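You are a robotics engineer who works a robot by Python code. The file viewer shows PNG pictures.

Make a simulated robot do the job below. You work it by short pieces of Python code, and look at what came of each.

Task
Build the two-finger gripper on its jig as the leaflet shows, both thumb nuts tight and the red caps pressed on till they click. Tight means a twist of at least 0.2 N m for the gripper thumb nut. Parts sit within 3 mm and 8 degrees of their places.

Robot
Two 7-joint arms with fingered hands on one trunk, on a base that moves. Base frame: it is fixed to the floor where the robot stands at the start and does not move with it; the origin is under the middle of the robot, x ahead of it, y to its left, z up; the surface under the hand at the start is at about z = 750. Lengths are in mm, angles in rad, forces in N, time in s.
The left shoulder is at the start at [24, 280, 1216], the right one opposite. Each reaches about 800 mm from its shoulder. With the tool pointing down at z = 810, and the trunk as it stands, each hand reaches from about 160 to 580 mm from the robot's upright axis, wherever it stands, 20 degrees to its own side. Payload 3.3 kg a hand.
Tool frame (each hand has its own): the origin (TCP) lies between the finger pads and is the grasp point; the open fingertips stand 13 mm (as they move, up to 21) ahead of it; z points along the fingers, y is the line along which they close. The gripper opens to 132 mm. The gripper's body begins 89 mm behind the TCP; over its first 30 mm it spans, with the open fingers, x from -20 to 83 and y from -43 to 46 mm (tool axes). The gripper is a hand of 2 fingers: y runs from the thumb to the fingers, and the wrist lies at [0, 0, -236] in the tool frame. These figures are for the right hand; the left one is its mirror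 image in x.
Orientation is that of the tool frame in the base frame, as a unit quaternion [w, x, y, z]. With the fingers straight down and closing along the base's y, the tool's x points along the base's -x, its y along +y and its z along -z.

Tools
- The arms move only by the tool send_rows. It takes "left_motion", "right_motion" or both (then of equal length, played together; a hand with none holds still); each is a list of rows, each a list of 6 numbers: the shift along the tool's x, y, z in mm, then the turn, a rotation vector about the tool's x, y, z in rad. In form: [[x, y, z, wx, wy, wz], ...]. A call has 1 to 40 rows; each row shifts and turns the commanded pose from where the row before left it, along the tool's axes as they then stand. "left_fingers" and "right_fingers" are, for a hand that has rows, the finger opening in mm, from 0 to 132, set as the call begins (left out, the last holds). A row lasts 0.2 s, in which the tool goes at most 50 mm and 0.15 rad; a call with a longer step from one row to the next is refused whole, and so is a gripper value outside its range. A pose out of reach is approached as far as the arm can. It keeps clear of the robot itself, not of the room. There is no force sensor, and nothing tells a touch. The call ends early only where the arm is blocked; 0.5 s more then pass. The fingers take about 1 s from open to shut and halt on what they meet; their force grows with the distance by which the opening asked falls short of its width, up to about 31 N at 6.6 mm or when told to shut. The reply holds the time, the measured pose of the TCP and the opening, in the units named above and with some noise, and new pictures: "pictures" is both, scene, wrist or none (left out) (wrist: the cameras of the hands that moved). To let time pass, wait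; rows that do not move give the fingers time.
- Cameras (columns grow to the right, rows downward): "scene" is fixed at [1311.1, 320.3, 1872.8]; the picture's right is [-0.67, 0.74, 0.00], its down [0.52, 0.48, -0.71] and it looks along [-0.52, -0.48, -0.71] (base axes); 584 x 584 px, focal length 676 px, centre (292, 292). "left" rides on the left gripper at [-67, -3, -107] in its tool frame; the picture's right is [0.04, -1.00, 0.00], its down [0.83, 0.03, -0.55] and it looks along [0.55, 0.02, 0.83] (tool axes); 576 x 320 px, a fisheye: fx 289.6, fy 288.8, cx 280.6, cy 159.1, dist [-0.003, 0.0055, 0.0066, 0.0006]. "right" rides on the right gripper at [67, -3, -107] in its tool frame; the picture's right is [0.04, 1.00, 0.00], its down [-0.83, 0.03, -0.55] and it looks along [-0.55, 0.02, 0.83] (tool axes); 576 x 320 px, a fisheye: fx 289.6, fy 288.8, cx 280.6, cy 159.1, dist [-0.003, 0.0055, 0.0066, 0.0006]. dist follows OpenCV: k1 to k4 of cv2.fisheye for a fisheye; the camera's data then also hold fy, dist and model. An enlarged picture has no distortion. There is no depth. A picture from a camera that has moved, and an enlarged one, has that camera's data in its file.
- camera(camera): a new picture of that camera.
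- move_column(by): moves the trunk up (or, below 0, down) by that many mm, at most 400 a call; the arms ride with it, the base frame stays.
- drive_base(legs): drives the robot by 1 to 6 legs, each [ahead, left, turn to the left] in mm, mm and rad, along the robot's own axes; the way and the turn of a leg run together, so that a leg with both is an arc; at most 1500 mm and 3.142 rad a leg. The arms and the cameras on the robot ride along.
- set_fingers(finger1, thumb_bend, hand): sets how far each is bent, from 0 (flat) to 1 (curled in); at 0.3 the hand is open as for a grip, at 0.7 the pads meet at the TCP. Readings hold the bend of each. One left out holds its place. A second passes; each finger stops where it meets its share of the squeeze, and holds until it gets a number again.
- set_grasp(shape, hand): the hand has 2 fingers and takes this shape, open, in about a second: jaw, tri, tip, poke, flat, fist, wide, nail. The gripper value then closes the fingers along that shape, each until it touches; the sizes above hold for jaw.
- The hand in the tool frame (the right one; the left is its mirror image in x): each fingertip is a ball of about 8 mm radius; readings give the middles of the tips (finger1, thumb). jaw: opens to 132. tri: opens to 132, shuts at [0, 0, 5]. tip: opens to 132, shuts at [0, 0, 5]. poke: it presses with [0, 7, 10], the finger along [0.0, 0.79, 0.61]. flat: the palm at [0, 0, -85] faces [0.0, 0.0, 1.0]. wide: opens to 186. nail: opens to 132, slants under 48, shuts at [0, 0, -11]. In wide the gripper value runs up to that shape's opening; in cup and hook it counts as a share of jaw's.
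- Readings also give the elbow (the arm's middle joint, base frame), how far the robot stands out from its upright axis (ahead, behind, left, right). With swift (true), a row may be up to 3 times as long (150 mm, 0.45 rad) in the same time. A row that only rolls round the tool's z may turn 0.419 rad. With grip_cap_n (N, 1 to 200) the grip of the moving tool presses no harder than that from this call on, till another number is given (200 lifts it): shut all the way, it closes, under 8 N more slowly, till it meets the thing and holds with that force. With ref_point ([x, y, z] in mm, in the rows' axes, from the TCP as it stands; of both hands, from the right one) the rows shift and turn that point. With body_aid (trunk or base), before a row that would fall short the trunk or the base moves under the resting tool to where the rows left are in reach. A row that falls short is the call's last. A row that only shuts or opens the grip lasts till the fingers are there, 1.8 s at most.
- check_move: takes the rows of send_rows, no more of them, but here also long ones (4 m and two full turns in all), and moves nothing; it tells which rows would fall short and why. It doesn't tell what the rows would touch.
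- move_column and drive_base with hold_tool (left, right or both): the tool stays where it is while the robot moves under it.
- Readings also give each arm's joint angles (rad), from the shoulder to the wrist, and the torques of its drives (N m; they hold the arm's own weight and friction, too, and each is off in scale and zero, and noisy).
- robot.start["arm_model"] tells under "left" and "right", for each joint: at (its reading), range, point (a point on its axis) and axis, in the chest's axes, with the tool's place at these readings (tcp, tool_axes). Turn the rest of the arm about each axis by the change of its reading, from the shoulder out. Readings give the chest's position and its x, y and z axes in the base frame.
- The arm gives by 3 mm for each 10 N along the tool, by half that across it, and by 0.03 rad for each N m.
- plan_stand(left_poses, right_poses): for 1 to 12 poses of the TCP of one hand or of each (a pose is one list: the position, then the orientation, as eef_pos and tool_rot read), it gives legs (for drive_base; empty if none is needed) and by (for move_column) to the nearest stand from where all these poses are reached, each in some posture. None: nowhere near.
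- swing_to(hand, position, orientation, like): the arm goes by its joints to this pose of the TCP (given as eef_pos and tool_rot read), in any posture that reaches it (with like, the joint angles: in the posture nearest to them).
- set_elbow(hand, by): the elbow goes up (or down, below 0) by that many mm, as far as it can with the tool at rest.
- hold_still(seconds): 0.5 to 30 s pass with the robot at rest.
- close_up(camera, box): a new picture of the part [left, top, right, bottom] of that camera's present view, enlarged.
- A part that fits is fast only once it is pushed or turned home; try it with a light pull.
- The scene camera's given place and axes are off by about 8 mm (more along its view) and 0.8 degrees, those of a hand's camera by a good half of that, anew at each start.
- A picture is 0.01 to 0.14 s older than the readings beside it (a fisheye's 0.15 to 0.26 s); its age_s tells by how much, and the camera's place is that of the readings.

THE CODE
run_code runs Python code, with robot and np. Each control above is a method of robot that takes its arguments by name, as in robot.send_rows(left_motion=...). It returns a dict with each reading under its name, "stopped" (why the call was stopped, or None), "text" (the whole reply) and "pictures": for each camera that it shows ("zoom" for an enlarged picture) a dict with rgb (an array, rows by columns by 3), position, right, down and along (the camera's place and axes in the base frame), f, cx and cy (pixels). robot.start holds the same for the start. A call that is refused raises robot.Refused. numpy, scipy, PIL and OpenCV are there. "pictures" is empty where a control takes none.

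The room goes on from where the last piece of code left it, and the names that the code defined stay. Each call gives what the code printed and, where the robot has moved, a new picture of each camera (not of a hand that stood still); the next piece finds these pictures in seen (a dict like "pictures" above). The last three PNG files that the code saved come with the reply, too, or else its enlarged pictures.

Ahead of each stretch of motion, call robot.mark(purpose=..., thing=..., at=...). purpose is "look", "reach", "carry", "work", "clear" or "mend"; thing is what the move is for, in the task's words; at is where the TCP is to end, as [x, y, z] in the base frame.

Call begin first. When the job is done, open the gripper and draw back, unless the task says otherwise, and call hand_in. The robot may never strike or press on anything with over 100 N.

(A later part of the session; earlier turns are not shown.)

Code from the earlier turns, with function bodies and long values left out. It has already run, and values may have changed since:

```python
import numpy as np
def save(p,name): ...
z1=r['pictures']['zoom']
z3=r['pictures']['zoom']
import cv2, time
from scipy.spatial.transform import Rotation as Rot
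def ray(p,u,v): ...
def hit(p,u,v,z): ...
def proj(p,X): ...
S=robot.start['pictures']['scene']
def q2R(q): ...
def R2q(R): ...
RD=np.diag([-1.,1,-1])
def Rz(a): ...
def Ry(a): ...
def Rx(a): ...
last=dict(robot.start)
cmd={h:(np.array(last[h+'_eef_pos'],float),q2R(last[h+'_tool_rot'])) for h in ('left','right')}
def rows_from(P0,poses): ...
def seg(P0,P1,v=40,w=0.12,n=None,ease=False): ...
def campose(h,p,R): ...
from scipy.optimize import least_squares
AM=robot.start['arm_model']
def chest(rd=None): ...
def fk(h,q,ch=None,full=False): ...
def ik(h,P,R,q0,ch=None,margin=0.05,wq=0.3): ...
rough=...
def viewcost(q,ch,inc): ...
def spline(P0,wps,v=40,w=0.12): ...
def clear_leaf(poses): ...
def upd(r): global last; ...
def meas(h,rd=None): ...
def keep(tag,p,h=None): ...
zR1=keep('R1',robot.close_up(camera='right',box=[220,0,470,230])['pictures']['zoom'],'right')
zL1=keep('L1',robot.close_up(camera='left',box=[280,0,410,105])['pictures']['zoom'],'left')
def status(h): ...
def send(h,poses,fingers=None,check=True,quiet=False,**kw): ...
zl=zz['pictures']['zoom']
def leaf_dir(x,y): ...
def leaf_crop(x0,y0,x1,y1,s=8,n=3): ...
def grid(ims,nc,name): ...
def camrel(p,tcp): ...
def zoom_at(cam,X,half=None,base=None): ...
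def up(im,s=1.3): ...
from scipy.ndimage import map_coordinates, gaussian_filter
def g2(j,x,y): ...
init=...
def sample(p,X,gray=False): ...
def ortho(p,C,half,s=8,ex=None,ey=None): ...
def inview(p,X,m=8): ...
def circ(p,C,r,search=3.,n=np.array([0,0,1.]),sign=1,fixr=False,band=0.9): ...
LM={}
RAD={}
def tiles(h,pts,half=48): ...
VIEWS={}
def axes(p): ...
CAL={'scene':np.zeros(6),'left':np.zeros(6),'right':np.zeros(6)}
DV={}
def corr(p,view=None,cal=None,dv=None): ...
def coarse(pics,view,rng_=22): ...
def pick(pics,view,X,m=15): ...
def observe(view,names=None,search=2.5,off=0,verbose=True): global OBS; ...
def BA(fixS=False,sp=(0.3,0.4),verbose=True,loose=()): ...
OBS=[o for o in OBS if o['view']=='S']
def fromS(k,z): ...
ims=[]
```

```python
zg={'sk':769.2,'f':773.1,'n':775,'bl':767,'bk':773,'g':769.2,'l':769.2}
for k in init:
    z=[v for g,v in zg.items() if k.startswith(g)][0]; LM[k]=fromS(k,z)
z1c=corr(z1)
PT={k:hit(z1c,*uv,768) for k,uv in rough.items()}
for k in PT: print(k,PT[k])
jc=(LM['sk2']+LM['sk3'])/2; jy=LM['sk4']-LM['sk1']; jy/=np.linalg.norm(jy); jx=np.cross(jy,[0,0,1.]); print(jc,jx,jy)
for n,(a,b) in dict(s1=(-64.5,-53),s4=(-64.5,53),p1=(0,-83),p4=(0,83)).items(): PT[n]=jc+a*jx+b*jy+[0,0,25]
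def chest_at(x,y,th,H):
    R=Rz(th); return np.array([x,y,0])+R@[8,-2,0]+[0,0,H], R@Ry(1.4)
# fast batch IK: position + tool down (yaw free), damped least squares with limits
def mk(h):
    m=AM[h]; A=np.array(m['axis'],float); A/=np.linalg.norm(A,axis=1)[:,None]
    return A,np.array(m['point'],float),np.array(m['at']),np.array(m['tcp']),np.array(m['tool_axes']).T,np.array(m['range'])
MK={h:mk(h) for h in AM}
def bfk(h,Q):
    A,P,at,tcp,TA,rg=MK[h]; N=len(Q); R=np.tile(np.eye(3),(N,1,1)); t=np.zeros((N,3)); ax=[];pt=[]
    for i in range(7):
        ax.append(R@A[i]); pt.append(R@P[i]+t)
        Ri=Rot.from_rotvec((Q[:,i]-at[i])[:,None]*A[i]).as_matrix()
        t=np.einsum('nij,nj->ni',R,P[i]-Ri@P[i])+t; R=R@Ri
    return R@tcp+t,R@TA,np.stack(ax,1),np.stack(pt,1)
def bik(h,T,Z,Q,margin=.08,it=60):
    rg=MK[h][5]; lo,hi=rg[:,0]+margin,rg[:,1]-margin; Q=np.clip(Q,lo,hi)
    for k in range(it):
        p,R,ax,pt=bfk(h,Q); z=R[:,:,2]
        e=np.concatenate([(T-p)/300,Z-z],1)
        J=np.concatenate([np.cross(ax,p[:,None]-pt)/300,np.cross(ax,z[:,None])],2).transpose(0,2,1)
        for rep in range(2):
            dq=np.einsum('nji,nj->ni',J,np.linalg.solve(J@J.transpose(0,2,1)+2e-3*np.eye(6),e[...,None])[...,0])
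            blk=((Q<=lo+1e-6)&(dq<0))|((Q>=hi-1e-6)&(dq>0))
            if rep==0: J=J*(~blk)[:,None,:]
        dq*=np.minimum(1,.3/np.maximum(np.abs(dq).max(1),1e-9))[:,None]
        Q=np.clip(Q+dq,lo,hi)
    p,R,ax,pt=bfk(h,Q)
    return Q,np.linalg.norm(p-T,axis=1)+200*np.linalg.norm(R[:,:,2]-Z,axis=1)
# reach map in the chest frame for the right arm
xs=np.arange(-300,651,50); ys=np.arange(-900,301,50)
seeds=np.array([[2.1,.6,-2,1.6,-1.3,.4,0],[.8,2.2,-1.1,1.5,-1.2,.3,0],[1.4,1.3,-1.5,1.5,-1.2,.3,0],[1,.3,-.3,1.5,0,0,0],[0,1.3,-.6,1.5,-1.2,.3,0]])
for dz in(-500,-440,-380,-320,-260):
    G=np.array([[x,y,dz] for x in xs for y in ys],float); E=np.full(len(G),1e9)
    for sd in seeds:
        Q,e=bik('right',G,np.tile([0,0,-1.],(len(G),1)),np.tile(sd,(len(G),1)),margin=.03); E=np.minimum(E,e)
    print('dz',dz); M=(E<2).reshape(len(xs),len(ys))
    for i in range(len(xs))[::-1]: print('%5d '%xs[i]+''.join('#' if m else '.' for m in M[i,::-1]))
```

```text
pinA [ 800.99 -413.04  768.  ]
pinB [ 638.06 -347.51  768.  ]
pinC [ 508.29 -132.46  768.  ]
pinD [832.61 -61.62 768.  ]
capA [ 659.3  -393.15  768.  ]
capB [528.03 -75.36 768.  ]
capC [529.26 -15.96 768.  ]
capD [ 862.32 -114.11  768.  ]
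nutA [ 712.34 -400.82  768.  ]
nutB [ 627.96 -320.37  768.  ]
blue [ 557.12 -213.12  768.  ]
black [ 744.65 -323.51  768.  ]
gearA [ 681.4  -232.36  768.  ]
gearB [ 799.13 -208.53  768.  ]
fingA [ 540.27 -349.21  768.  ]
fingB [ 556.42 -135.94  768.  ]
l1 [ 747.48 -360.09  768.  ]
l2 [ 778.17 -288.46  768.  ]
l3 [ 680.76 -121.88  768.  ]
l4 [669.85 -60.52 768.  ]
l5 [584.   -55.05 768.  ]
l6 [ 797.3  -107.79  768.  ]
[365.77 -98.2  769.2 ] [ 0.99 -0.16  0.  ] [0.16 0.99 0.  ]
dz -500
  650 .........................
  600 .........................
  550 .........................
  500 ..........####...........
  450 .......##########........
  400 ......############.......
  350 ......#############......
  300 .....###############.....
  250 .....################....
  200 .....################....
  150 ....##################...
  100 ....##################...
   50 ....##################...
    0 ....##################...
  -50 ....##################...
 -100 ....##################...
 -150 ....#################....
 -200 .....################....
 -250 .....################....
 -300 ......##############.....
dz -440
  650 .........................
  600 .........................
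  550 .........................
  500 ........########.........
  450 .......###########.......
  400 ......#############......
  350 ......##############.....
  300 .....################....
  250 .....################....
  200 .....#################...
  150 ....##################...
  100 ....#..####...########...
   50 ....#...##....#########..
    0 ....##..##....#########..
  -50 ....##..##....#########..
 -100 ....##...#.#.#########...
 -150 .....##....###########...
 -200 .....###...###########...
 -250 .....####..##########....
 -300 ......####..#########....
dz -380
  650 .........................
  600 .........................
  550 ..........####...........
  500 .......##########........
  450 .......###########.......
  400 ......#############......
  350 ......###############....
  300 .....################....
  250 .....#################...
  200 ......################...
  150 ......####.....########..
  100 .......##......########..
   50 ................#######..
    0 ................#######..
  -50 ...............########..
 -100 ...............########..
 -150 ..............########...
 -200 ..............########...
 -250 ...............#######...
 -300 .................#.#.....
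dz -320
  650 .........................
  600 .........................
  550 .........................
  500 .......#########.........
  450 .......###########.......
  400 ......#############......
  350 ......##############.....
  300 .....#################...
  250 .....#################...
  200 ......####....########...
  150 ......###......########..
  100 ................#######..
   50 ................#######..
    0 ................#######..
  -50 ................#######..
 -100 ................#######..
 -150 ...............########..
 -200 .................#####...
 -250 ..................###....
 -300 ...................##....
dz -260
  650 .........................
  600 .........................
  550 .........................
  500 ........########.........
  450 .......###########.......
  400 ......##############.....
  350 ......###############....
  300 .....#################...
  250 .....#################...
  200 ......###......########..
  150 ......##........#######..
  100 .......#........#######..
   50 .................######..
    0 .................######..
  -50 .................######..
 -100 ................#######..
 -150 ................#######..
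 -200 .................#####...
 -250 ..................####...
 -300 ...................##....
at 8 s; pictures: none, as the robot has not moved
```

```python
za=robot.close_up(camera='scene',box=[440,0,584,200])['pictures']['zoom']
zb=robot.close_up(camera='scene',box=[440,170,584,380])['pictures']['zoom']
zc=robot.close_up(camera='left',box=[200,70,400,320])['pictures']['zoom']; zc['hand']='left'
zd=robot.close_up(camera='right',box=[400,0,576,150])['pictures']['zoom']; zd['hand']='right'
grid([z['rgb'] for z in(za,zb,zc,zd)],2,'t.png')
sets={'jig+mid':['s1','s4','p1','p4','pinA','l2','gearB','fingA','l4'],'far':['capD','pinD','l6'],'jig':['s1','s4','p1','p4']}
for n,ks_ in sets.items():
    print(n,robot.plan_stand(right_poses=[list(map(float,PT[k]))+R2q(RD) for k in ks_])['text'])
```

```text
jig+mid legs: None
by: None
far legs: [[750.0, 600.0, 0.0]]
by: -300.0
jig legs: [[75.0, 75.0, 0.0]]
by: -100.0
at 8 s; pictures: scene, t.png
```

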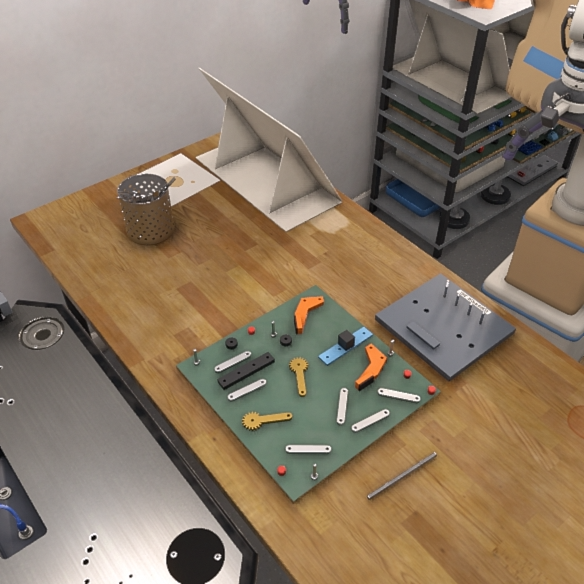

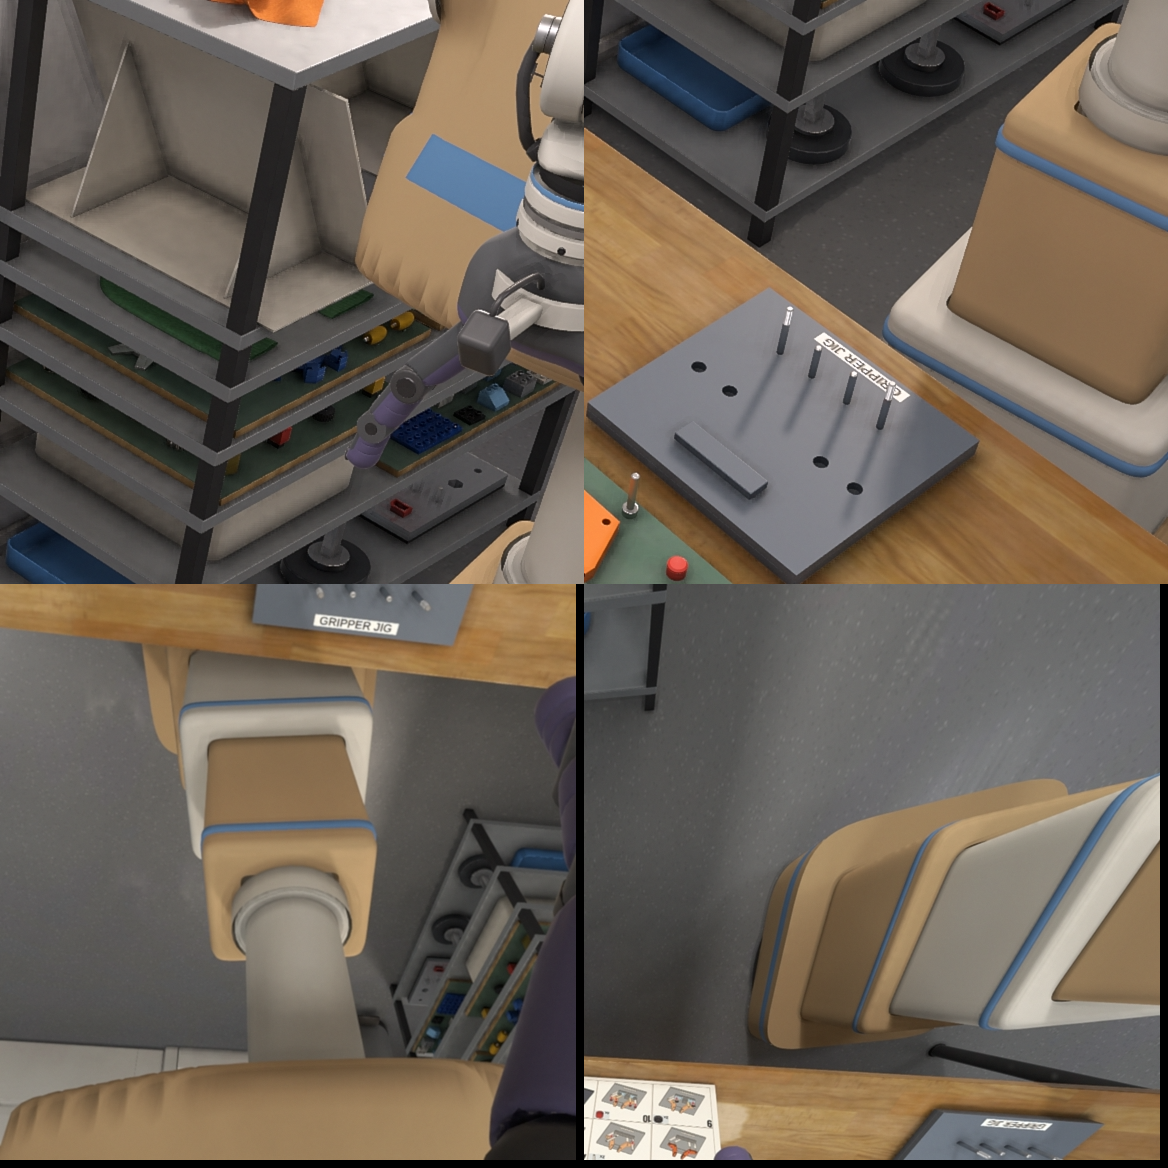

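```python
def tri(*obs):
    A=np.zeros((3,3));b=np.zeros(3);rs=[]
    for p,u,v in obs:
        d=ray(p,u,v);M=np.eye(3)-np.outer(d,d);A+=M;b+=M@p['position'];rs.append((p['position'],M))
    X=np.linalg.solve(A,b); return X,[round(float(np.linalg.norm(M@(X-o))),2) for o,M in rs]
za_,zb_,zc_,zd_=[corr(z) for z in(za,zb,zc,zd)]
print('tan R',tri((zb_,413,143),(zc_,376,245)))
print('white R',tri((zb_,301,335),(zc_,371,120)))
print('white L',tri((zb_,556,472),(zc_,182,128)))
print('white R from right cam',tri((zb_,301,335),(zd_,985-584,1025-584)))
for z in(650,700,750): print('tan L',z,hit(zc_,203,249,z))
print('base corners',[hit(zd_,u-584,v-584,z) for z in (150,200) for u,v in[(765,1045),(810,850)]])
print('torso',tri((za_,358,262),(zc_,500,486)))
for X in ([100,-150,1000],[100,-150,1050],[100,-150,1100]): print(X,proj(za_,X),proj(zc_,X))
print('edge',hit(zc_,0,628-584,750),hit(zc_,540,688-584,750),hit(zd_,0,1064-584,750),hit(zb_,0,133,750),hit(zb_,583,538,750))
print('leg foot',hit(zd_,938-584,1051-584,0))
z3c=corr(z3); print('leaflet',hit(z3c,429,474,752),hit(z3c,563,406,752),tri((z3c,461,245),(corr(dict(zl,hand='right')),549,451)))
```

```text
tan R (array([ 67.09, -99.36, 873.38]), [1.75, 1.75])
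white R (array([ 114.17, -129.66,  662.97]), [2.53, 2.53])
white L (array([123.18, 121.98, 678.35]), [3.29, 3.29])
white R from right cam (array([ 127.39, -120.83,  678.12]), [1.35, 1.35])
tan L 650 [-112.6   115.11  650.  ]
tan L 700 [-71.75 109.65 700.  ]
tan L 750 [-30.89 104.18 750.  ]
base corners [array([ 243.98, -221.6 ,  150.  ]), array([-224.44, -222.18,  150.  ]), array([ 232.42, -242.63,  200.  ]), array([-215.23, -243.19,  200.  ])]
torso (array([1085.01,  260.23, 1718.5 ]), [37.48, 37.48])
[100, -150, 1000] [360.07 505.69] [463.44 304.7 ]
[100, -150, 1050] [375.6  448.84] [483.56 348.62]
[100, -150, 1100] [391.92 389.11] [507.58 401.07]
edge [269.19 306.5  750.  ] [ 171.92 -308.31  750.  ] [ 105.33 -776.82  750.  ] [ 158.58 -443.03  750.  ] [245.26 177.11 750.  ]
leg foot [364.47 436.59   0.  ]
leaflet [ 349.52 -577.25  752.  ] [ 165.89 -547.02  752.  ] (array([ 308.92, -573.64, 1011.72]), [1.83, 1.83])
at 8 s; pictures: none, as the robot has not moved
```

```python
def leg_to(x,y,th):
    x0,y0,t0=last['robot x, y, heading']; d=th-t0
    D=Rz(-np.degrees(t0+d/2))[:2,:2]@np.array([x-x0,y-y0]); k=1 if abs(d)<1e-6 else (d/2)/np.sin(d/2)
    return [float(D[0]*k),float(D[1]*k),float(d)]
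robot.mark(purpose='reach',thing='pin',at=[801,-413,790])
lg=leg_to(34,-402,1.422); print(lg)
r=upd(robot.drive_base(legs=[lg])); print(r['text'])
for h in cmd: cmd[h]=meas(h)
```

```text
[-258.4438899955181, -355.82591283574914, 1.421]
time_s: 16.4
left_eef_pos: [63.2, 8.7, 1260.1]
left_tool_rot: [-0.002, -0.642, 0.766, 0.0]
left_opening: 131.9
left_shape: jaw
left_bend: [0.3, 0.3]
left_fingertips: [[-0.1, 73.8, 4.8], [0.8, -75.5, 4.6]]
left_joint angles: [2.297, -0.209, -2.112, 1.169, -1.213, 0.916, -1.794]
left_joint torques: [14.27, 3.23, 2.44, -4.93, 0.22, 0.06, -0.3]
left_elbow: [-118.8, -131.4, 1561.6]
right_eef_pos: [748.6, -475.2, 1172.3]
right_tool_rot: [0.051, -0.573, 0.816, -0.05]
right_opening: 132.1
right_shape: jaw
right_bend: [0.3, 0.3]
right_fingertips: [[0.5, 73.6, 4.9], [0.3, -74.0, 5.3]]
right_joint angles: [0.754, 2.279, -1.19, 1.637, -1.164, 0.344, -0.258]
right_joint torques: [-0.6, 8.76, 4.76, -1.45, -0.02, -0.26, -0.02]
right_elbow: [530.6, -573.6, 1515.6]
trunk travel left (down, up): [-666.0, 95.0]
robot x, y, heading: [35.2, -400.6, 1.403]
stands out: [499.0, 308.0, 338.0, 805.0]
chest position: [36.7, -398.0, 1384.2]
chest axes: [[0.1727, 0.985, -0.0033], [-0.985, 0.1727, 0.0029], [0.0034, 0.0028, 1.0]]
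stopped in leg 1: the robot was blocked (the scanner: something stands in the base's way); the commanded pose is now the measured one
at 16 s; pictures: scene, right, left
```

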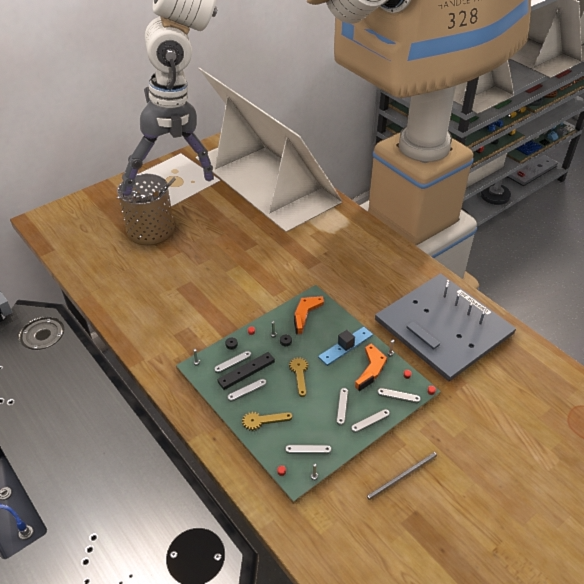

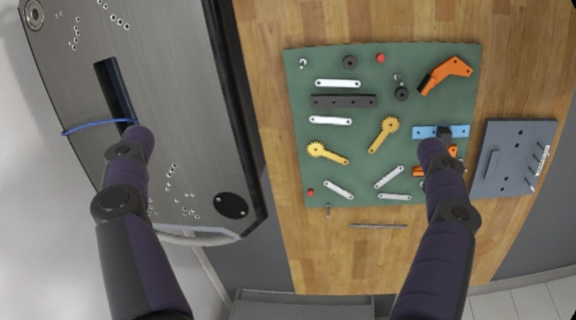

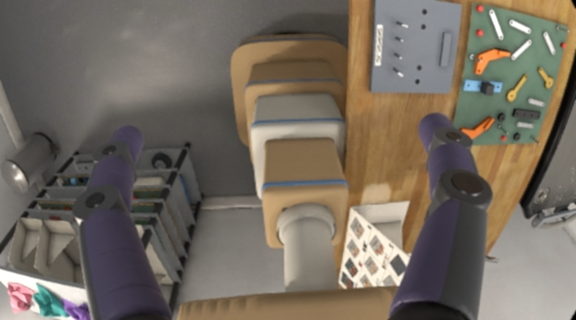

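```python
upd(robot.hold_still(seconds=0.5))
for h in cmd: print(h,meas(h)[0],cmd[h][0])
VIEWS['R3']=tiles('right',list(LM.values())); VIEWS['L3']=tiles('left',list(LM.values()))
for v in('R3','L3'): observe(v,search=8)
s=BA(loose=('R1','L1'))
for v in('R1','R2','L1','L2','R3','L3'): observe(v,search=1.5)
s=BA(loose=('R1','L1'))
z=robot.close_up(camera='left',box=[280,60,400,260])
```

```text
left [  63.2    8.7 1260.1] [  63.2    8.7 1260.1]
right [ 748.7 -475.2 1172.2] [ 748.6 -475.2 1172.3]
R3 29 ['sk1', 'sk2', 'sk3', 'sk4', 'fA1', 'fA2', 'nB', 'bl1', 'bl3', 'bl4', 'fB2', 'l1a', 'l1b', 'bk1', 'bk2', 'bk3', 'bk4', 'gA1', 'gA2', 'l3a', 'l3b', 'l4a', 'l4b', 'l2a', 'l2b', 'gB1', 'gB2', 'l6a', 'l6b']
L3 9 ['sk1', 'sk2', 'sk3', 'sk4', 'bl4', 'fB2', 'fB1', 'l5b', 'l4b']
CAL {'scene': array([ 4.47,  4.61,  5.5 , -5.46, -0.82,  0.11]), 'left': array([-0.71,  6.25,  4.85, -3.34,  8.32,  1.85]), 'right': array([ -0.39,  -0.45,  -2.74,  -1.98, -11.76,  -1.39])}
S 33 rms 0.065 max 0.18 None
R1 8 rms 0.049 max 0.07 [0.69 0.04 0.51 0.47 0.76 0.26]
R2 6 rms 0.088 max 0.14 [ 0.18  0.21 -0.14 -0.21 -0.18  0.12]
L1 4 rms 0.033 max 0.04 [-0.77 -0.48  0.23 -0.4   0.81  1.05]
L2 5 rms 0.031 max 0.05 [-0.19 -0.15 -0.36  0.04  0.21  0.01]
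R3 29 rms 0.037 max 0.08 [ 0.15 -0.28  0.14 -0.12  0.2  -0.13]
L3 9 rms 0.062 max 0.09 [-0.14  0.22  0.32  0.21 -0.08 -0.03]
z {'sk1': 770.89, 'fA1': 774.93, 'nA': 777.88, 'bl1': 768.87, 'bk1': 774.81, 'gA1': 770.76, 'l1a': 770.74}
R1 8 ['sk1', 'sk2', 'sk3', 'sk4', 'fA1', 'fA2', 'bl1', 'fB2']
R2 6 ['sk1', 'sk2', 'sk3', 'sk4', 'bl1', 'gA1']
L1 4 ['sk1', 'sk2', 'sk3', 'sk4']
L2 5 ['sk1', 'sk2', 'sk3', 'sk4', 'fA2']
R3 30 ['sk1', 'sk2', 'sk3', 'sk4', 'fA1', 'fA2', 'nB', 'nA', 'bl1', 'bl3', 'bl4', 'fB2', 'l1a', 'l1b', 'bk1', 'bk2', 'bk3', 'bk4', 'gA1', 'gA2', 'l3a', 'l3b', 'l4a', 'l4b', 'l2a', 'l2b', 'gB1', 'gB2', 'l6a', 'l6b']
L3 9 ['sk1', 'sk2', 'sk3', 'sk4', 'bl4', 'fB2', 'fB1', 'l5b', 'l4b']
CAL {'scene': array([ 4.37,  4.25,  5.65, -5.57, -0.69,  0.19]), 'left': array([-0.79,  6.33,  4.81, -3.34,  8.43,  1.98]), 'right': array([ -0.31,  -0.39,  -2.82,  -2.03, -11.71,  -1.37])}
S 33 rms 0.069 max 0.18 None
R1 8 rms 0.049 max 0.07 [0.69 0.02 0.58 0.34 0.95 0.23]
R2 6 rms 0.088 max 0.12 [ 0.19  0.22 -0.18 -0.23 -0.21  0.16]
L1 4 rms 0.033 max 0.04 [-0.79 -0.49  0.24 -0.4   0.83  1.08]
L2 5 rms 0.031 max 0.05 [-0.21 -0.16 -0.34  0.04  0.22  0.03]
R3 30 rms 0.041 max 0.1 [ 0.16 -0.31  0.17 -0.13  0.22 -0.18]
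L3 9 rms 0.063 max 0.09 [-0.14  0.25  0.31  0.23 -0.08 -0.05]
z {'sk1': 771.11, 'fA1': 775.15, 'nA': 778.03, 'bl1': 769.09, 'bk1': 775.05, 'gA1': 771.03, 'l1a': 770.98}
at 17 s; pictures: scene, 267_zoom.png, 268_zoom.png, 269_zoom.png
```

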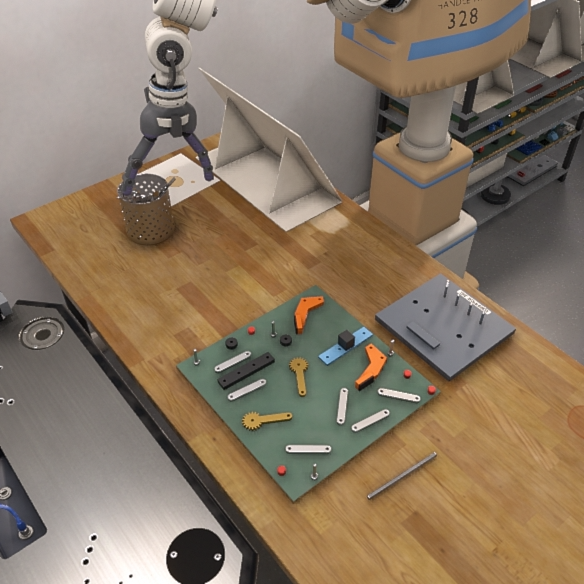

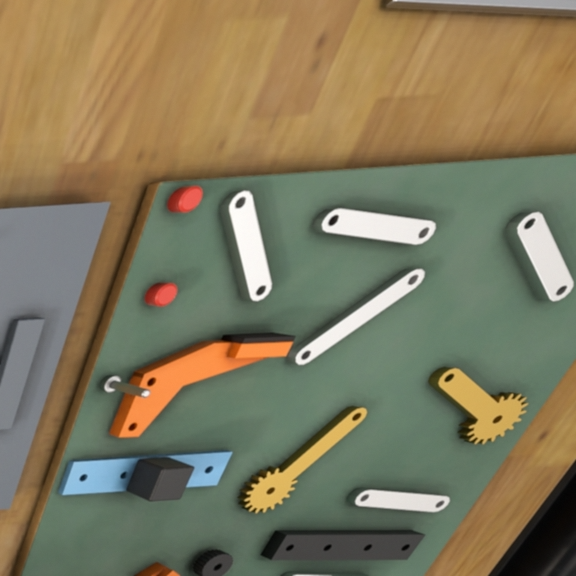

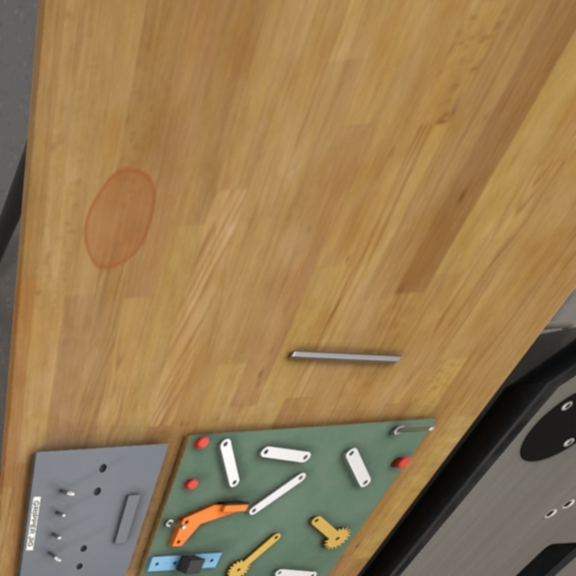

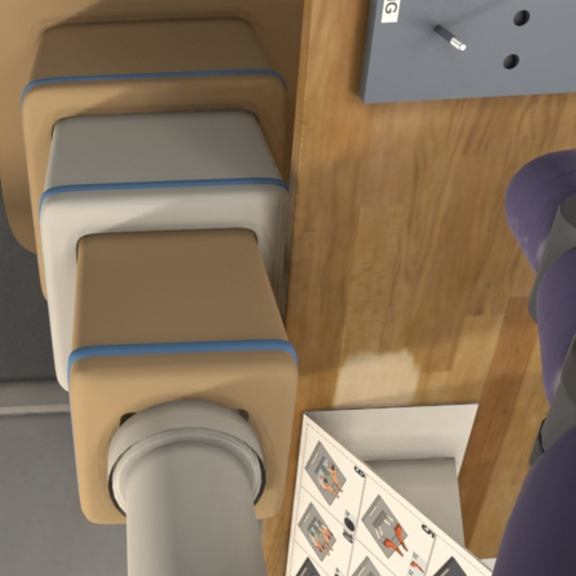

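```python
Sc=corr(VIEWS['S'][0])
cp,cR=chest()
for uv in[(337,55),(372,85),(400,93),(470,80),(527,45)]:
    d=ray(Sc,*uv)
    print(uv,[ (cR.T@(Sc['position']+d*((yy-(cR.T@(Sc['position']-cp))[1])/(cR.T@d)[1])-cp)).round() for yy in(-200,-100,0,100,200)])
print('leaflet corner in chest',cR.T@(np.array([309,-574,1012])-cp),cR.T@(np.array([166,-547,752])-cp))
z1c=corr(z1)
# pin tips / heads from scene tiles
pins=dict(pinA=((2,923,221),(2,938,314)),pinB=((1,515,974),(1,518,1067)),pinC=((1,651,333),(1,637,424)),pinD=((2,1232,1155),(2,1228,1238)))
def cz(k): return corr(k)
PIN={}
ims=[]
for k,(t,hd) in pins.items():
    p,u,v=g2(*hd); p=corr(p); Hd=hit(p,u,v,769)
    p2,u2,v2=g2(*t); d=ray(corr(p2),u2,v2); o=p['position']; s_=(Hd[:2]-o[:2])@d[:2]/(d[:2]@d[:2]); print(k,Hd,o+s_*d)
    PIN[k]=Hd
    for vw in('S','R3'):
        pp=p if vw=='S' else pick(VIEWS[vw],vw,Hd)
        if pp is None: continue
        dd=Hd-pp['position']; dd[2]=0; dd/=np.linalg.norm(dd); ex=np.cross(dd,[0,0,1.])
        im=ortho(pp,[Hd[0],Hd[1],785],(14,32),s=10,ex=ex,ey=np.array([0,0,-1.])).copy()
        for z in range(755,816,5): cv2.line(im,(0,int((817-z)*10)),(20 if z%10 else 40,int((817-z)*10)),(255,0,0),1)
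        cv2.line(im,(140,0),(140,640),(255,255,0),1); ims.append(im)
grid(ims,4,'t.png')
```

```text
(337, 55) [array([-113., -200., -201.]), array([-225., -100., -275.]), array([-338.,   -0., -349.]), array([-450.,  100., -424.]), array([-562.,  200., -498.])]
(372, 85) [array([   2., -200., -222.]), array([ -98., -100., -298.]), array([-198.,   -0., -375.]), array([-298.,  100., -452.]), array([-398.,  200., -528.])]
(400, 93) [array([  83., -200., -204.]), array([  -8., -100., -279.]), array([-100.,    0., -354.]), array([-191.,  100., -429.]), array([-282.,  200., -503.])]
(470, 80) [array([ 245., -200., -107.]), array([ 171., -100., -172.]), array([  97.,    0., -236.]), array([  23.,  100., -300.]), array([ -51.,  200., -365.])]
(527, 45) [array([ 339., -200.,   -7.]), array([ 276., -100.,  -60.]), array([ 212.,   -0., -114.]), array([ 149.,  100., -167.]), array([  85.,  200., -221.])]
leaflet corner in chest [-125.11 -299.69 -371.77] [-122.35 -154.93 -632.18]
pinA [ 791.95 -415.52  769.  ] [ 791.96 -415.53  806.95]
pinB [ 629.75 -350.35  769.  ] [ 629.78 -350.38  806.67]
pinC [ 502.28 -133.75  769.  ] [ 502.37 -133.91  805.99]
pinD [824.68 -64.44 769.  ] [824.64 -64.39 805.3 ]
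at 17 s; pictures: t.png
```

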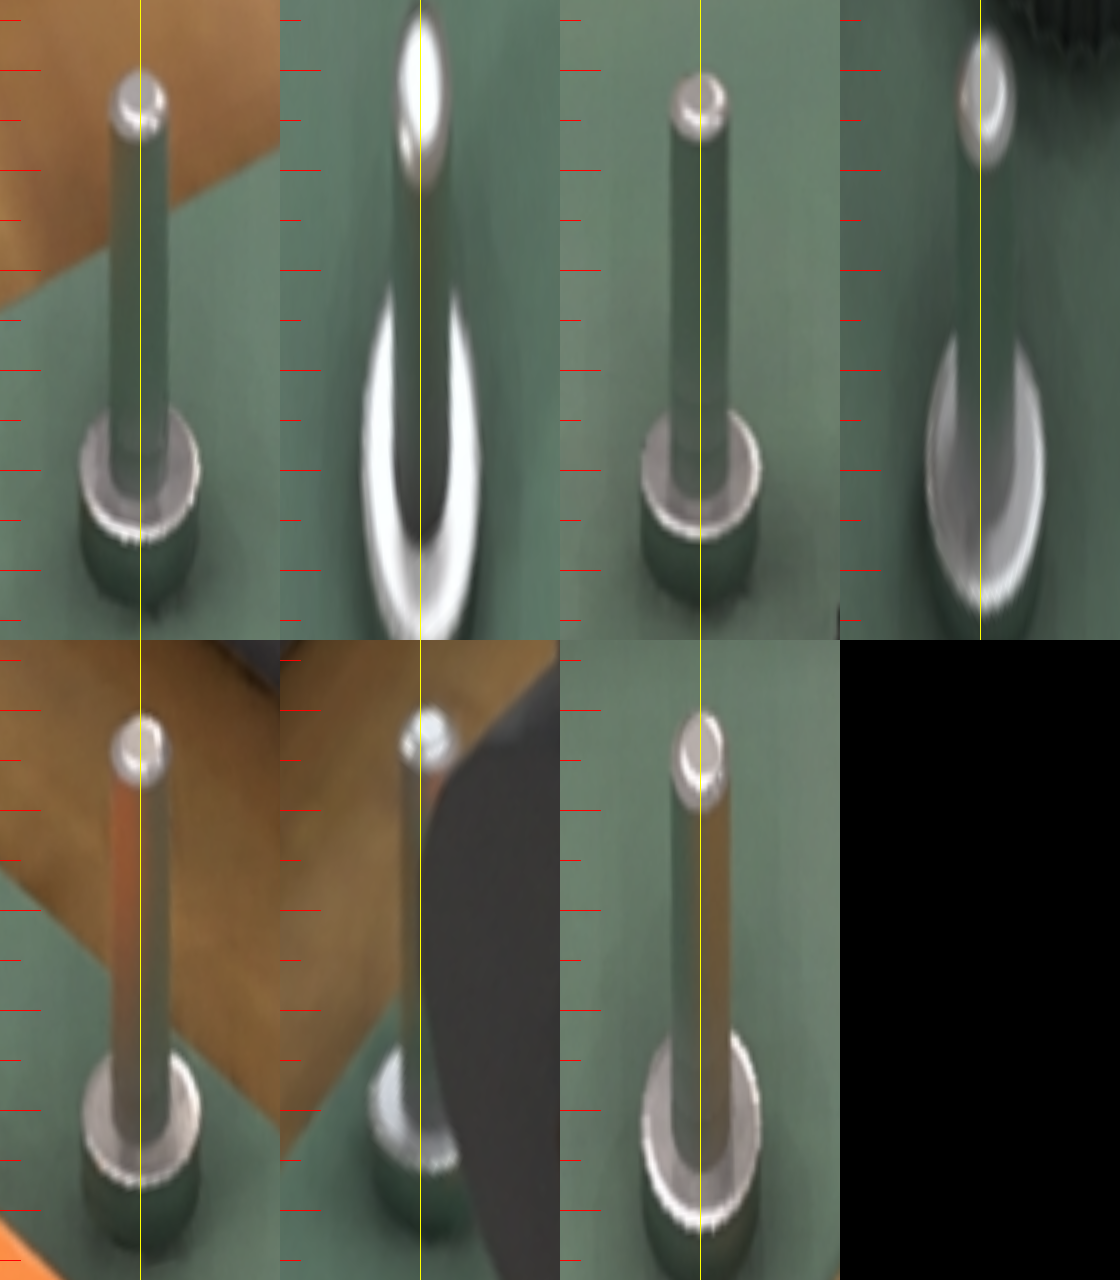

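```python
def TR(psi): return Rz(psi)@RD
def settle(t=0.5): return upd(robot.hold_still(seconds=t))
robot.mark(purpose='reach',thing='pin',at=[792,-415,795])
r=upd(robot.move_column(by=-200)); print(r['stopped'],r['chest position'],r['chest axes'],r['right_eef_pos'],r['left_eef_pos'])
for h in cmd: cmd[h]=meas(h)
P=PIN['pinA'].copy(); P[2]=850
ps=spline(cmd['right'],[(P,TR(55))],v=30)
r=send('right',ps+[ps[-1]]*2,fingers=28); print(r['text'])
settle(); status('right')
za=zoom_at('scene',P+[0,0,-10],48); zb=robot.close_up(camera='right',box=[180,60,380,260])['pictures']['zoom']
grid([up(za['rgb']),up(zb['rgb'])],2,'t.png')
```

```text
None [36.8, -392.1, 1183.4] [[0.1726, 0.9845, -0.0306], [-0.985, 0.1727, 0.0028], [0.008, 0.0296, 0.9995]] [749.4, -475.4, 973.7] [63.7, 8.1, 1061.0]
right t 22.5 pos [ 788.4 -418.9  850.5] err [-3.55 -3.38  0.5 ] roterr deg [ 0.   -0.    0.28] open 26.6 q [ 0.48  1.82 -1.16  1.11 -1.    0.49 -0.07]
time_s: 22.5
left_eef_pos: [64.0, 9.7, 1058.5]
left_tool_rot: [-0.002, -0.642, 0.766, 0.0]
left_opening: 131.9
left_shape: jaw
left_bend: [0.3, 0.3]
left_fingertips: [[-0.1, 73.8, 4.8], [0.8, -75.5, 4.6]]
left_joint angles: [2.398, -0.199, -2.196, 1.281, -1.012, 0.965, -1.637]
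left_joint torques: [13.57, 2.9, 2.21, -5.66, 0.2, 0.14, -0.27]
left_elbow: [-124.3, -134.3, 1375.7]
right_eef_pos: [788.4, -418.9, 850.5]
right_tool_rot: [0.0, -0.464, 0.886, 0.0]
right_opening: 26.6
right_shape: jaw
right_bend: [0.62, 0.62]
right_fingertips: [[0.6, 20.9, 4.3], [0.9, -21.9, 4.5]]
right_joint angles: [0.478, 1.822, -1.164, 1.115, -1.005, 0.494, -0.068]
right_joint torques: [2.25, 12.24, 3.58, -1.78, -0.22, 0.01, -0.06]
right_elbow: [594.4, -484.0, 1231.0]
right joints allow a turn about the tool's z of: [3.316, -4.363]
trunk travel left (down, up): [-466.0, 295.0]
robot x, y, heading: [35.2, -400.6, 1.403]
stands out: [499.0, 308.0, 338.0, 811.0]
chest position: [37.2, -391.8, 1183.7]
chest axes: [[0.1725, 0.9845, -0.0308], [-0.985, 0.1727, 0.003], [0.0083, 0.0298, 0.9995]]
right t 23.0 pos [ 788.3 -418.9  850.2] err [-3.65 -3.38  0.2 ] roterr deg [ 0.   -0.    0.28] open 26.9 q [ 0.48  1.82 -1.16  1.11 -1.    0.5  -0.07]
at 23 s; pictures: scene, right, left, t.png
```

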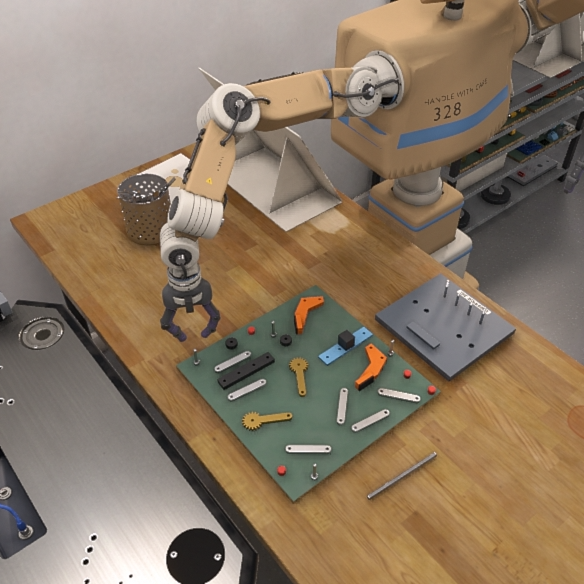

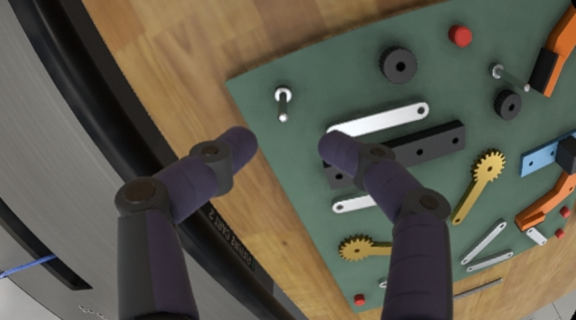

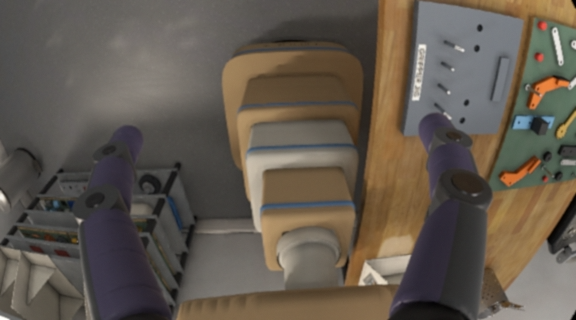

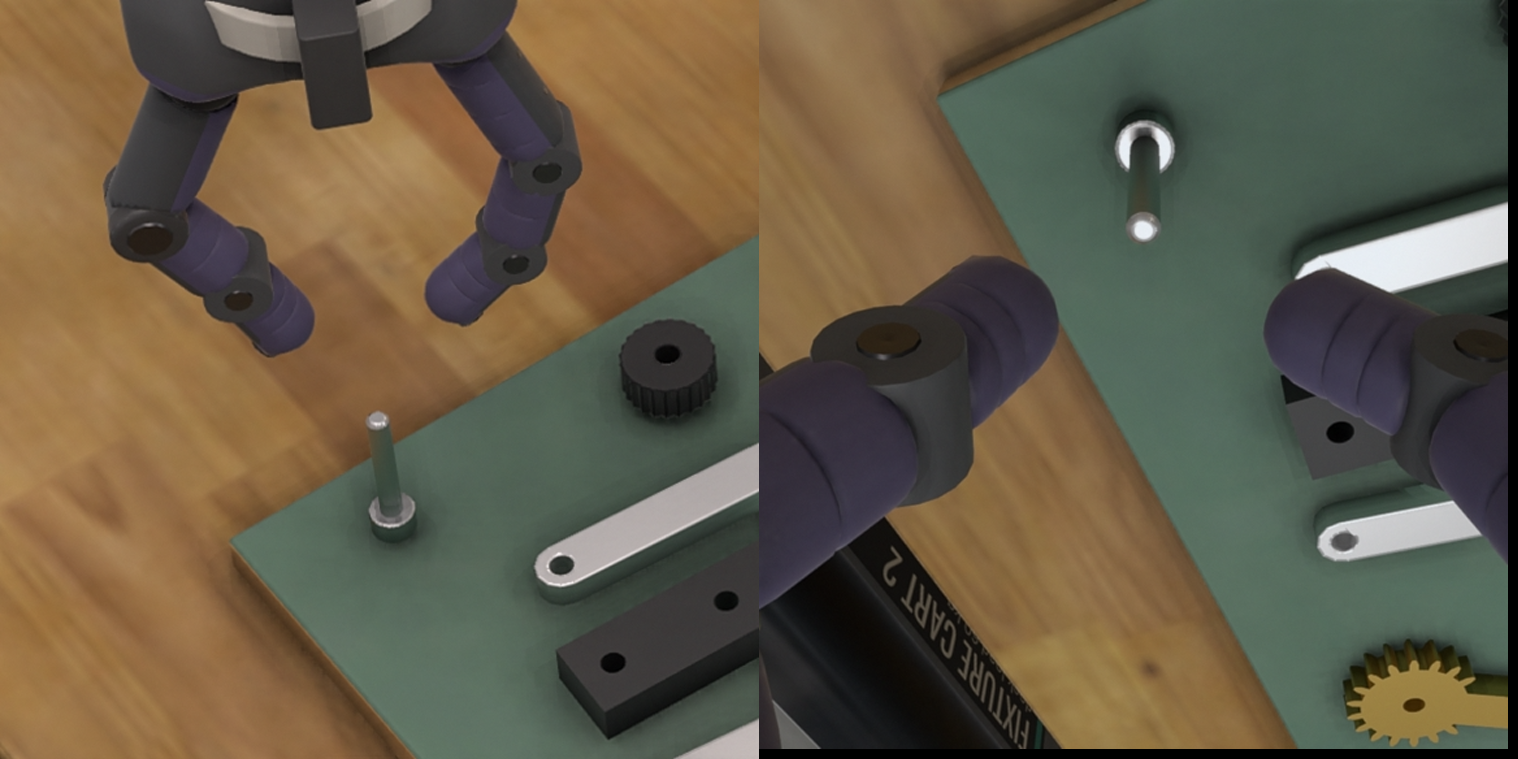

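```python
import re
def cmd_tips(h,row):
    t=robot.check_move(**{h+'_motion':[row]})['text']
    return np.array(eval(re.search(r'base frame\): (\[\[.*?\]\])',t).group(1))).mean(0)
def sync(h):
    a=[cmd_tips(h,[s*1800.,0,0,0,0,0]) for s in(1,-1)]; b=[cmd_tips(h,[0,s*1800.,0,0,0,0]) for s in(1,-1)]
    x=(a[0]-a[1])/3600; y=(b[0]-b[1])/3600; U,_,Vt=np.linalg.svd(np.array([x,y,np.cross(x,y)]).T); R=U@Vt
    mid=(sum(a)+sum(b))/4; cmd[h]=(mid-R@np.mean(last[h+'_fingertips'],0),R)
old=cmd['right']; sync('right'); print(old[0],cmd['right'][0],np.degrees(Rot.from_matrix(cmd['right'][1]@old[1].T).as_rotvec())); status('right')
VIEWS['R4']=tiles('right',list(LM.values())); observe('R4',search=3)
s=BA(loose=('R1','L1'))
def draw_ball(im,p,C,r,sc=1,col=(255,255,0)):
    d=C-p['position']; L=np.linalg.norm(d); d/=L; e1=np.cross(d,p['down']); e1/=np.linalg.norm(e1); e2=np.cross(d,e1)
    th=np.linspace(0,2*np.pi,40); pts=proj(p,C-d*r*r/L+r*np.sqrt(1-r*r/L/L)*(np.cos(th)[:,None]*e1+np.sin(th)[:,None]*e2))
    cv2.polylines(im,[np.round(((pts+.5)*sc-.5)*16).astype(np.int32)],True,col,1,cv2.LINE_AA,4)
def draw_circle(im,p,C,r,sc=1,col=(255,0,0),R=np.eye(3)):
    th=np.linspace(0,2*np.pi,40); pts=proj(p,np.asarray(C)+r*(np.cos(th)[:,None]*R[:,0]+np.sin(th)[:,None]*R[:,1]))
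    cv2.polylines(im,[np.round(((pts+.5)*sc-.5)*16).astype(np.int32)],True,col,1,cv2.LINE_AA,4)
zb['hand']='right'
ims=[]
Pm,Rm=meas('right')
for z,vw in((za,'S'),(zb,'R4')):
    p=corr(z,vw); im=up(z['rgb']).copy()
    for t in last['right_fingertips']: draw_ball(im,p,Pm+Rm@t,8,1.3)
    draw_circle(im,p,[*PIN['pinA'][:2],769.5],6,1.3); draw_circle(im,p,[*PIN['pinA'][:2],806.5],3,1.3)
    ims.append(im)
grid(ims,2,'t.png')
```

```text
Traceback (most recent call last):
  File "code29", line 10, in <module>
    old=cmd['right']; sync('right'); print(old[0],cmd['right'][0],np.degrees(Rot.from_matrix(cmd['right'][1]@old[1].T).as_rotvec())); status('right')
                      ~~~~^^^^^^^^^
  File "code29", line 7, in sync
    a=[cmd_tips(h,[s*1800.,0,0,0,0,0]) for s in(1,-1)]; b=[cmd_tips(h,[0,s*1800.,0,0,0,0]) for s in(1,-1)]
       ~~~~~~~~^^^^^^^^^^^^^^^^^^^^^^^
  File "code29", line 4, in cmd_tips
    t=robot.check_move(**{h+'_motion':[row]})['text']
      ~~~~~~~~~~~~~~~~^^^^^^^^^^^^^^^^^^^^^^^
Refused: 1800.0 is not a number from -1500 to 1500
at 23 s; pictures: none, as the robot has not moved
```

```python
def sync(h):
    a=[cmd_tips(h,[s*1400.,0,0,0,0,0]) for s in(1,-1)]; b=[cmd_tips(h,[0,s*1400.,0,0,0,0]) for s in(1,-1)]
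    x=(a[0]-a[1])/2800; y=(b[0]-b[1])/2800; U,_,Vt=np.linalg.svd(np.array([x,y,np.cross(x,y)]).T); R=U@Vt
    mid=(sum(a)+sum(b))/4; cmd[h]=(mid-R@np.mean(last[h+'_fingertips'],0),R)
old=cmd['right']; sync('right'); print(old[0],cmd['right'][0],np.degrees(Rot.from_matrix(cmd['right'][1]@old[1].T).as_rotvec())); status('right')
VIEWS['R4']=tiles('right',list(LM.values())); observe('R4',search=3)
s=BA(loose=('R1','L1'))
def draw_ball(im,p,C,r,sc=1,col=(255,255,0)):
    d=C-p['position']; L=np.linalg.norm(d); d/=L; e1=np.cross(d,p['down']); e1/=np.linalg.norm(e1); e2=np.cross(d,e1)
    th=np.linspace(0,2*np.pi,40); pts=proj(p,C-d*r*r/L+r*np.sqrt(1-r*r/L/L)*(np.cos(th)[:,None]*e1+np.sin(th)[:,None]*e2))
    cv2.polylines(im,[np.round(((pts+.5)*sc-.5)*16).astype(np.int32)],True,col,1,cv2.LINE_AA,4)
def draw_circle(im,p,C,r,sc=1,col=(255,0,0),R=np.eye(3)):
    th=np.linspace(0,2*np.pi,40); pts=proj(p,np.asarray(C)+r*(np.cos(th)[:,None]*R[:,0]+np.sin(th)[:,None]*R[:,1]))
    cv2.polylines(im,[np.round(((pts+.5)*sc-.5)*16).astype(np.int32)],True,col,1,cv2.LINE_AA,4)
zb['hand']='right'
ims=[]
Pm,Rm=meas('right')
for z,vw in((za,'S'),(zb,'R4')):
    p=corr(z,vw); im=up(z['rgb']).copy()
    for t in last['right_fingertips']: draw_ball(im,p,Pm+Rm@t,8,1.3)
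    draw_circle(im,p,[*PIN['pinA'][:2],769.5],6,1.3); draw_circle(im,p,[*PIN['pinA'][:2],806.5],3,1.3)
    ims.append(im)
grid(ims,2,'t.png')
```

```text
[ 791.95 -415.52  850.  ] [ 790.36 -416.97  849.75] [ 0.09 -0.09  0.05]
right t 23.0 pos [ 788.3 -418.9  850.2] err [-2.06 -1.93  0.45] roterr deg [-0.09  0.09  0.24] open 26.9 q [ 0.48  1.82 -1.16  1.11 -1.    0.5  -0.07]
R4 16 ['nB', 'bl3', 'bl4', 'fB1', 'l1a', 'bk1', 'bk2', 'bk4', 'gA1', 'gA2', 'l3a', 'l3b', 'l4b', 'l2b', 'gB1', 'l6b']
CAL {'scene': array([ 3.79,  7.25,  3.58, -5.63, -1.07, -0.27]), 'left': array([-1.6 ,  4.78,  6.51, -3.07,  8.93,  1.55]), 'right': array([ -1.62,  -1.87,  -0.84,  -2.59, -11.51,  -2.2 ])}
S 33 rms 0.059 max 0.14 None
R1 8 rms 0.05 max 0.07 [1.01 0.81 0.55 0.69 0.95 0.07]
R2 6 rms 0.08 max 0.11 [ 0.1   0.14 -0.32 -0.23  0.01  0.05]
L1 4 rms 0.033 max 0.04 [-0.73 -0.49  0.23 -0.39  0.77  1.09]
L2 5 rms 0.032 max 0.05 [-0.15 -0.16 -0.37  0.05  0.18  0.06]
R3 30 rms 0.066 max 0.17 [ 0.27 -0.58  0.08 -0.61  0.4  -0.39]
L3 9 rms 0.067 max 0.1 [-0.16  0.18  0.33  0.18 -0.08 -0.09]
R4 16 rms 0.048 max 0.09 [-0.03  0.13  0.16  1.09 -0.3   0.19]
z {'sk1': 767.03, 'fA1': 771.12, 'nA': 774.04, 'bl1': 765.04, 'bk1': 771.05, 'gA1': 767.03, 'l1a': 766.98}
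at 23 s; pictures: scene, t.png
```

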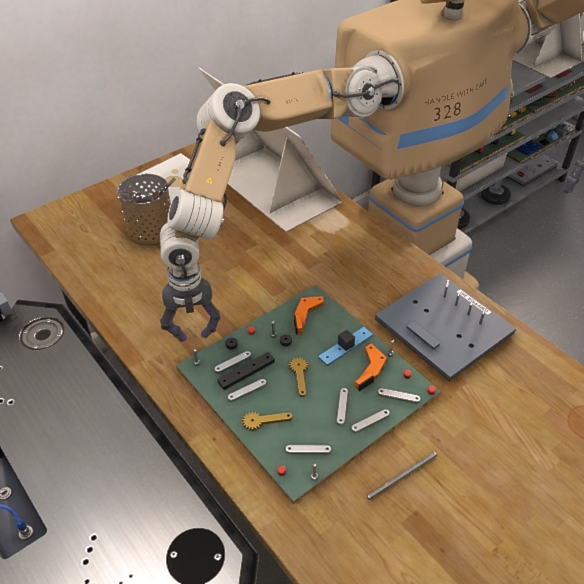

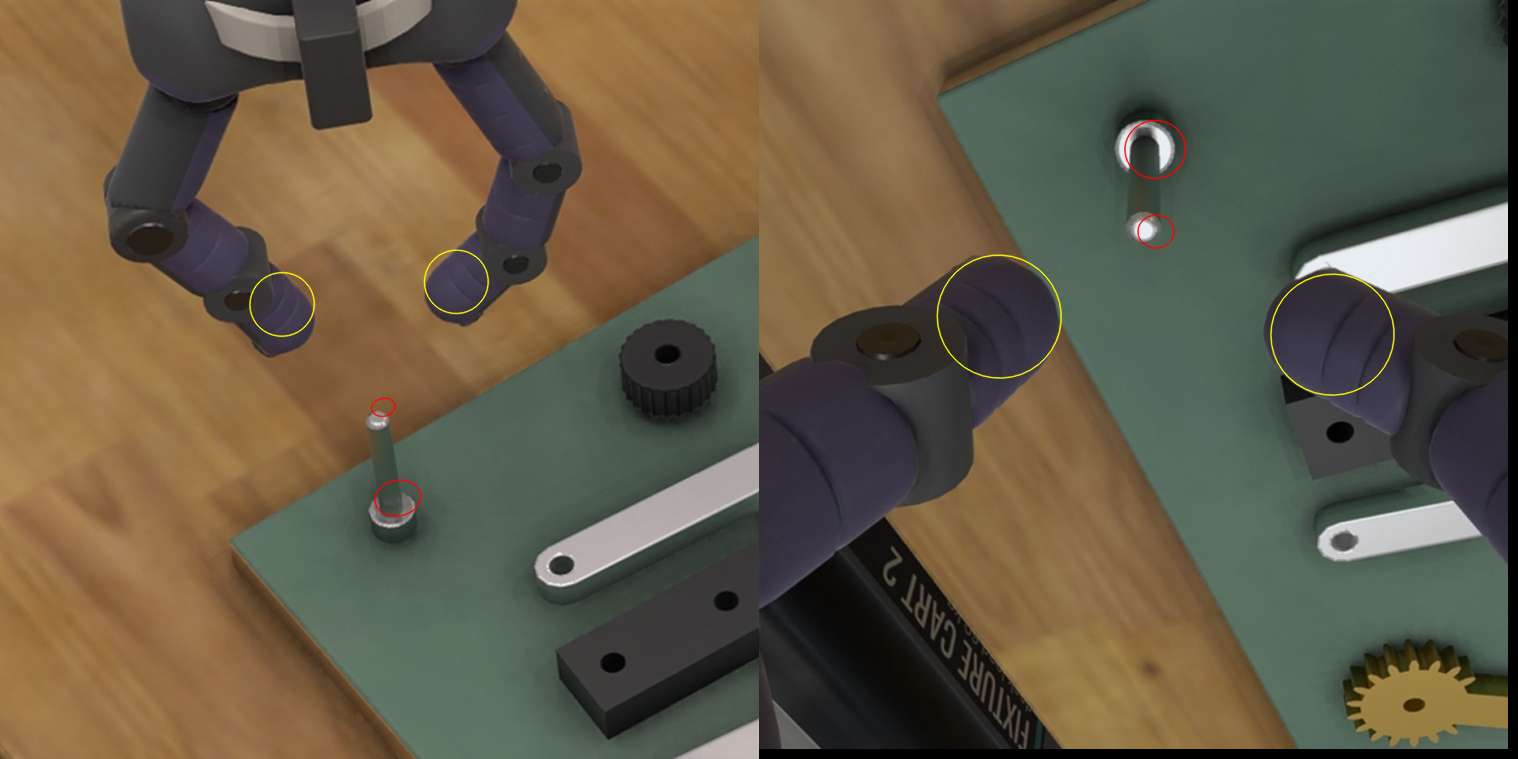

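```python
def purple(rgb):
    r,g,b=rgb[...,0],rgb[...,1],rgb[...,2]
    return (b-g)/(r+g+b+30)
def fit_ball(p,C,inward,r=8.,arc=(-75,50),search=5,ret=False,up_=None):
    d=C-p['position']; L=np.linalg.norm(d); d/=L
    e1=inward-d*(inward@d); e1/=np.linalg.norm(e1); e2=np.cross(d,e1)
    if e2@up_<0: e2=-e2       # e2 points toward the finger's tip end (tool z)
    th=np.radians(np.linspace(arc[0],arc[1],40)); U=np.stack([np.cos(th),np.sin(th)],1); c=np.zeros(2)
    for band in(search,1.5,0.8):
        rs=np.arange(r-band,r+band,0.03); Q=c+U[:,None]*rs[None,:,None]
        v=purple(sample(p,C+Q[...,:1]*e1+Q[...,1:]*e2)); v=gaussian_filter(v,(0,5)); j=np.gradient(v,axis=1).argmin(1)
        E=c+U*rs[j][:,None]
        o=least_squares(lambda x:np.hypot(*(E-x).T)-r,c,loss='cauchy',f_scale=.15); c=o.x
    o2=least_squares(lambda x:np.hypot(*(E-x[:2]).T)-x[2],[*c,r],loss='cauchy',f_scale=.15)
    return C+c[0]*e1+c[1]*e2,np.median(np.abs(o.fun)),o2.x[2]
TIPOBS=[]
for z,vw in((za,'S'),(zb,'R4')):
    p=corr(z,vw)
    for t in last['right_fingertips']:
        C,res_,rr=fit_ball(p,Pm+Rm@t,-np.sign(t[1])*Rm[:,1],up_=Rm[:,2],arc=(-60,60))
        print(vw,t,Rm.T@(C-Pm),round(res_,2),round(rr,2))
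        d=C-p['position']; TIPOBS.append(dict(view=vw,tview='R4',tip=np.array(t),tcp=(Pm,Rm),dir=axes(p).T@d/np.linalg.norm(d)))
for i in(0,1):
    o=[TIPOBS[i],TIPOBS[2+i]]; A=np.zeros((3,3));b=np.zeros(3)
    for q in o:
        c=corr(VIEWS[q['view']][0],q['view']); d=axes(c)@q['dir']; M=np.eye(3)-np.outer(d,d); A+=M;b+=M@c['position']
    print(Rm.T@(np.linalg.solve(A,b)-Pm))
```

```text
S [-0.5, 21.9, 5.5] [-2.29 21.87  7.09] 0.06 7.7
S [0.9, -21.9, 4.5] [ -1.81 -22.52   6.91] 0.1 8.95
R4 [-0.5, 21.9, 5.5] [-0.38 21.1   5.76] 0.05 7.97
R4 [0.9, -21.9, 4.5] [  0.16 -22.26   4.01] 0.05 8.31
[-1.66 21.72  7.87]
[ -1.7  -22.65   7.06]
at 23 s; pictures: none, as the robot has not moved
```

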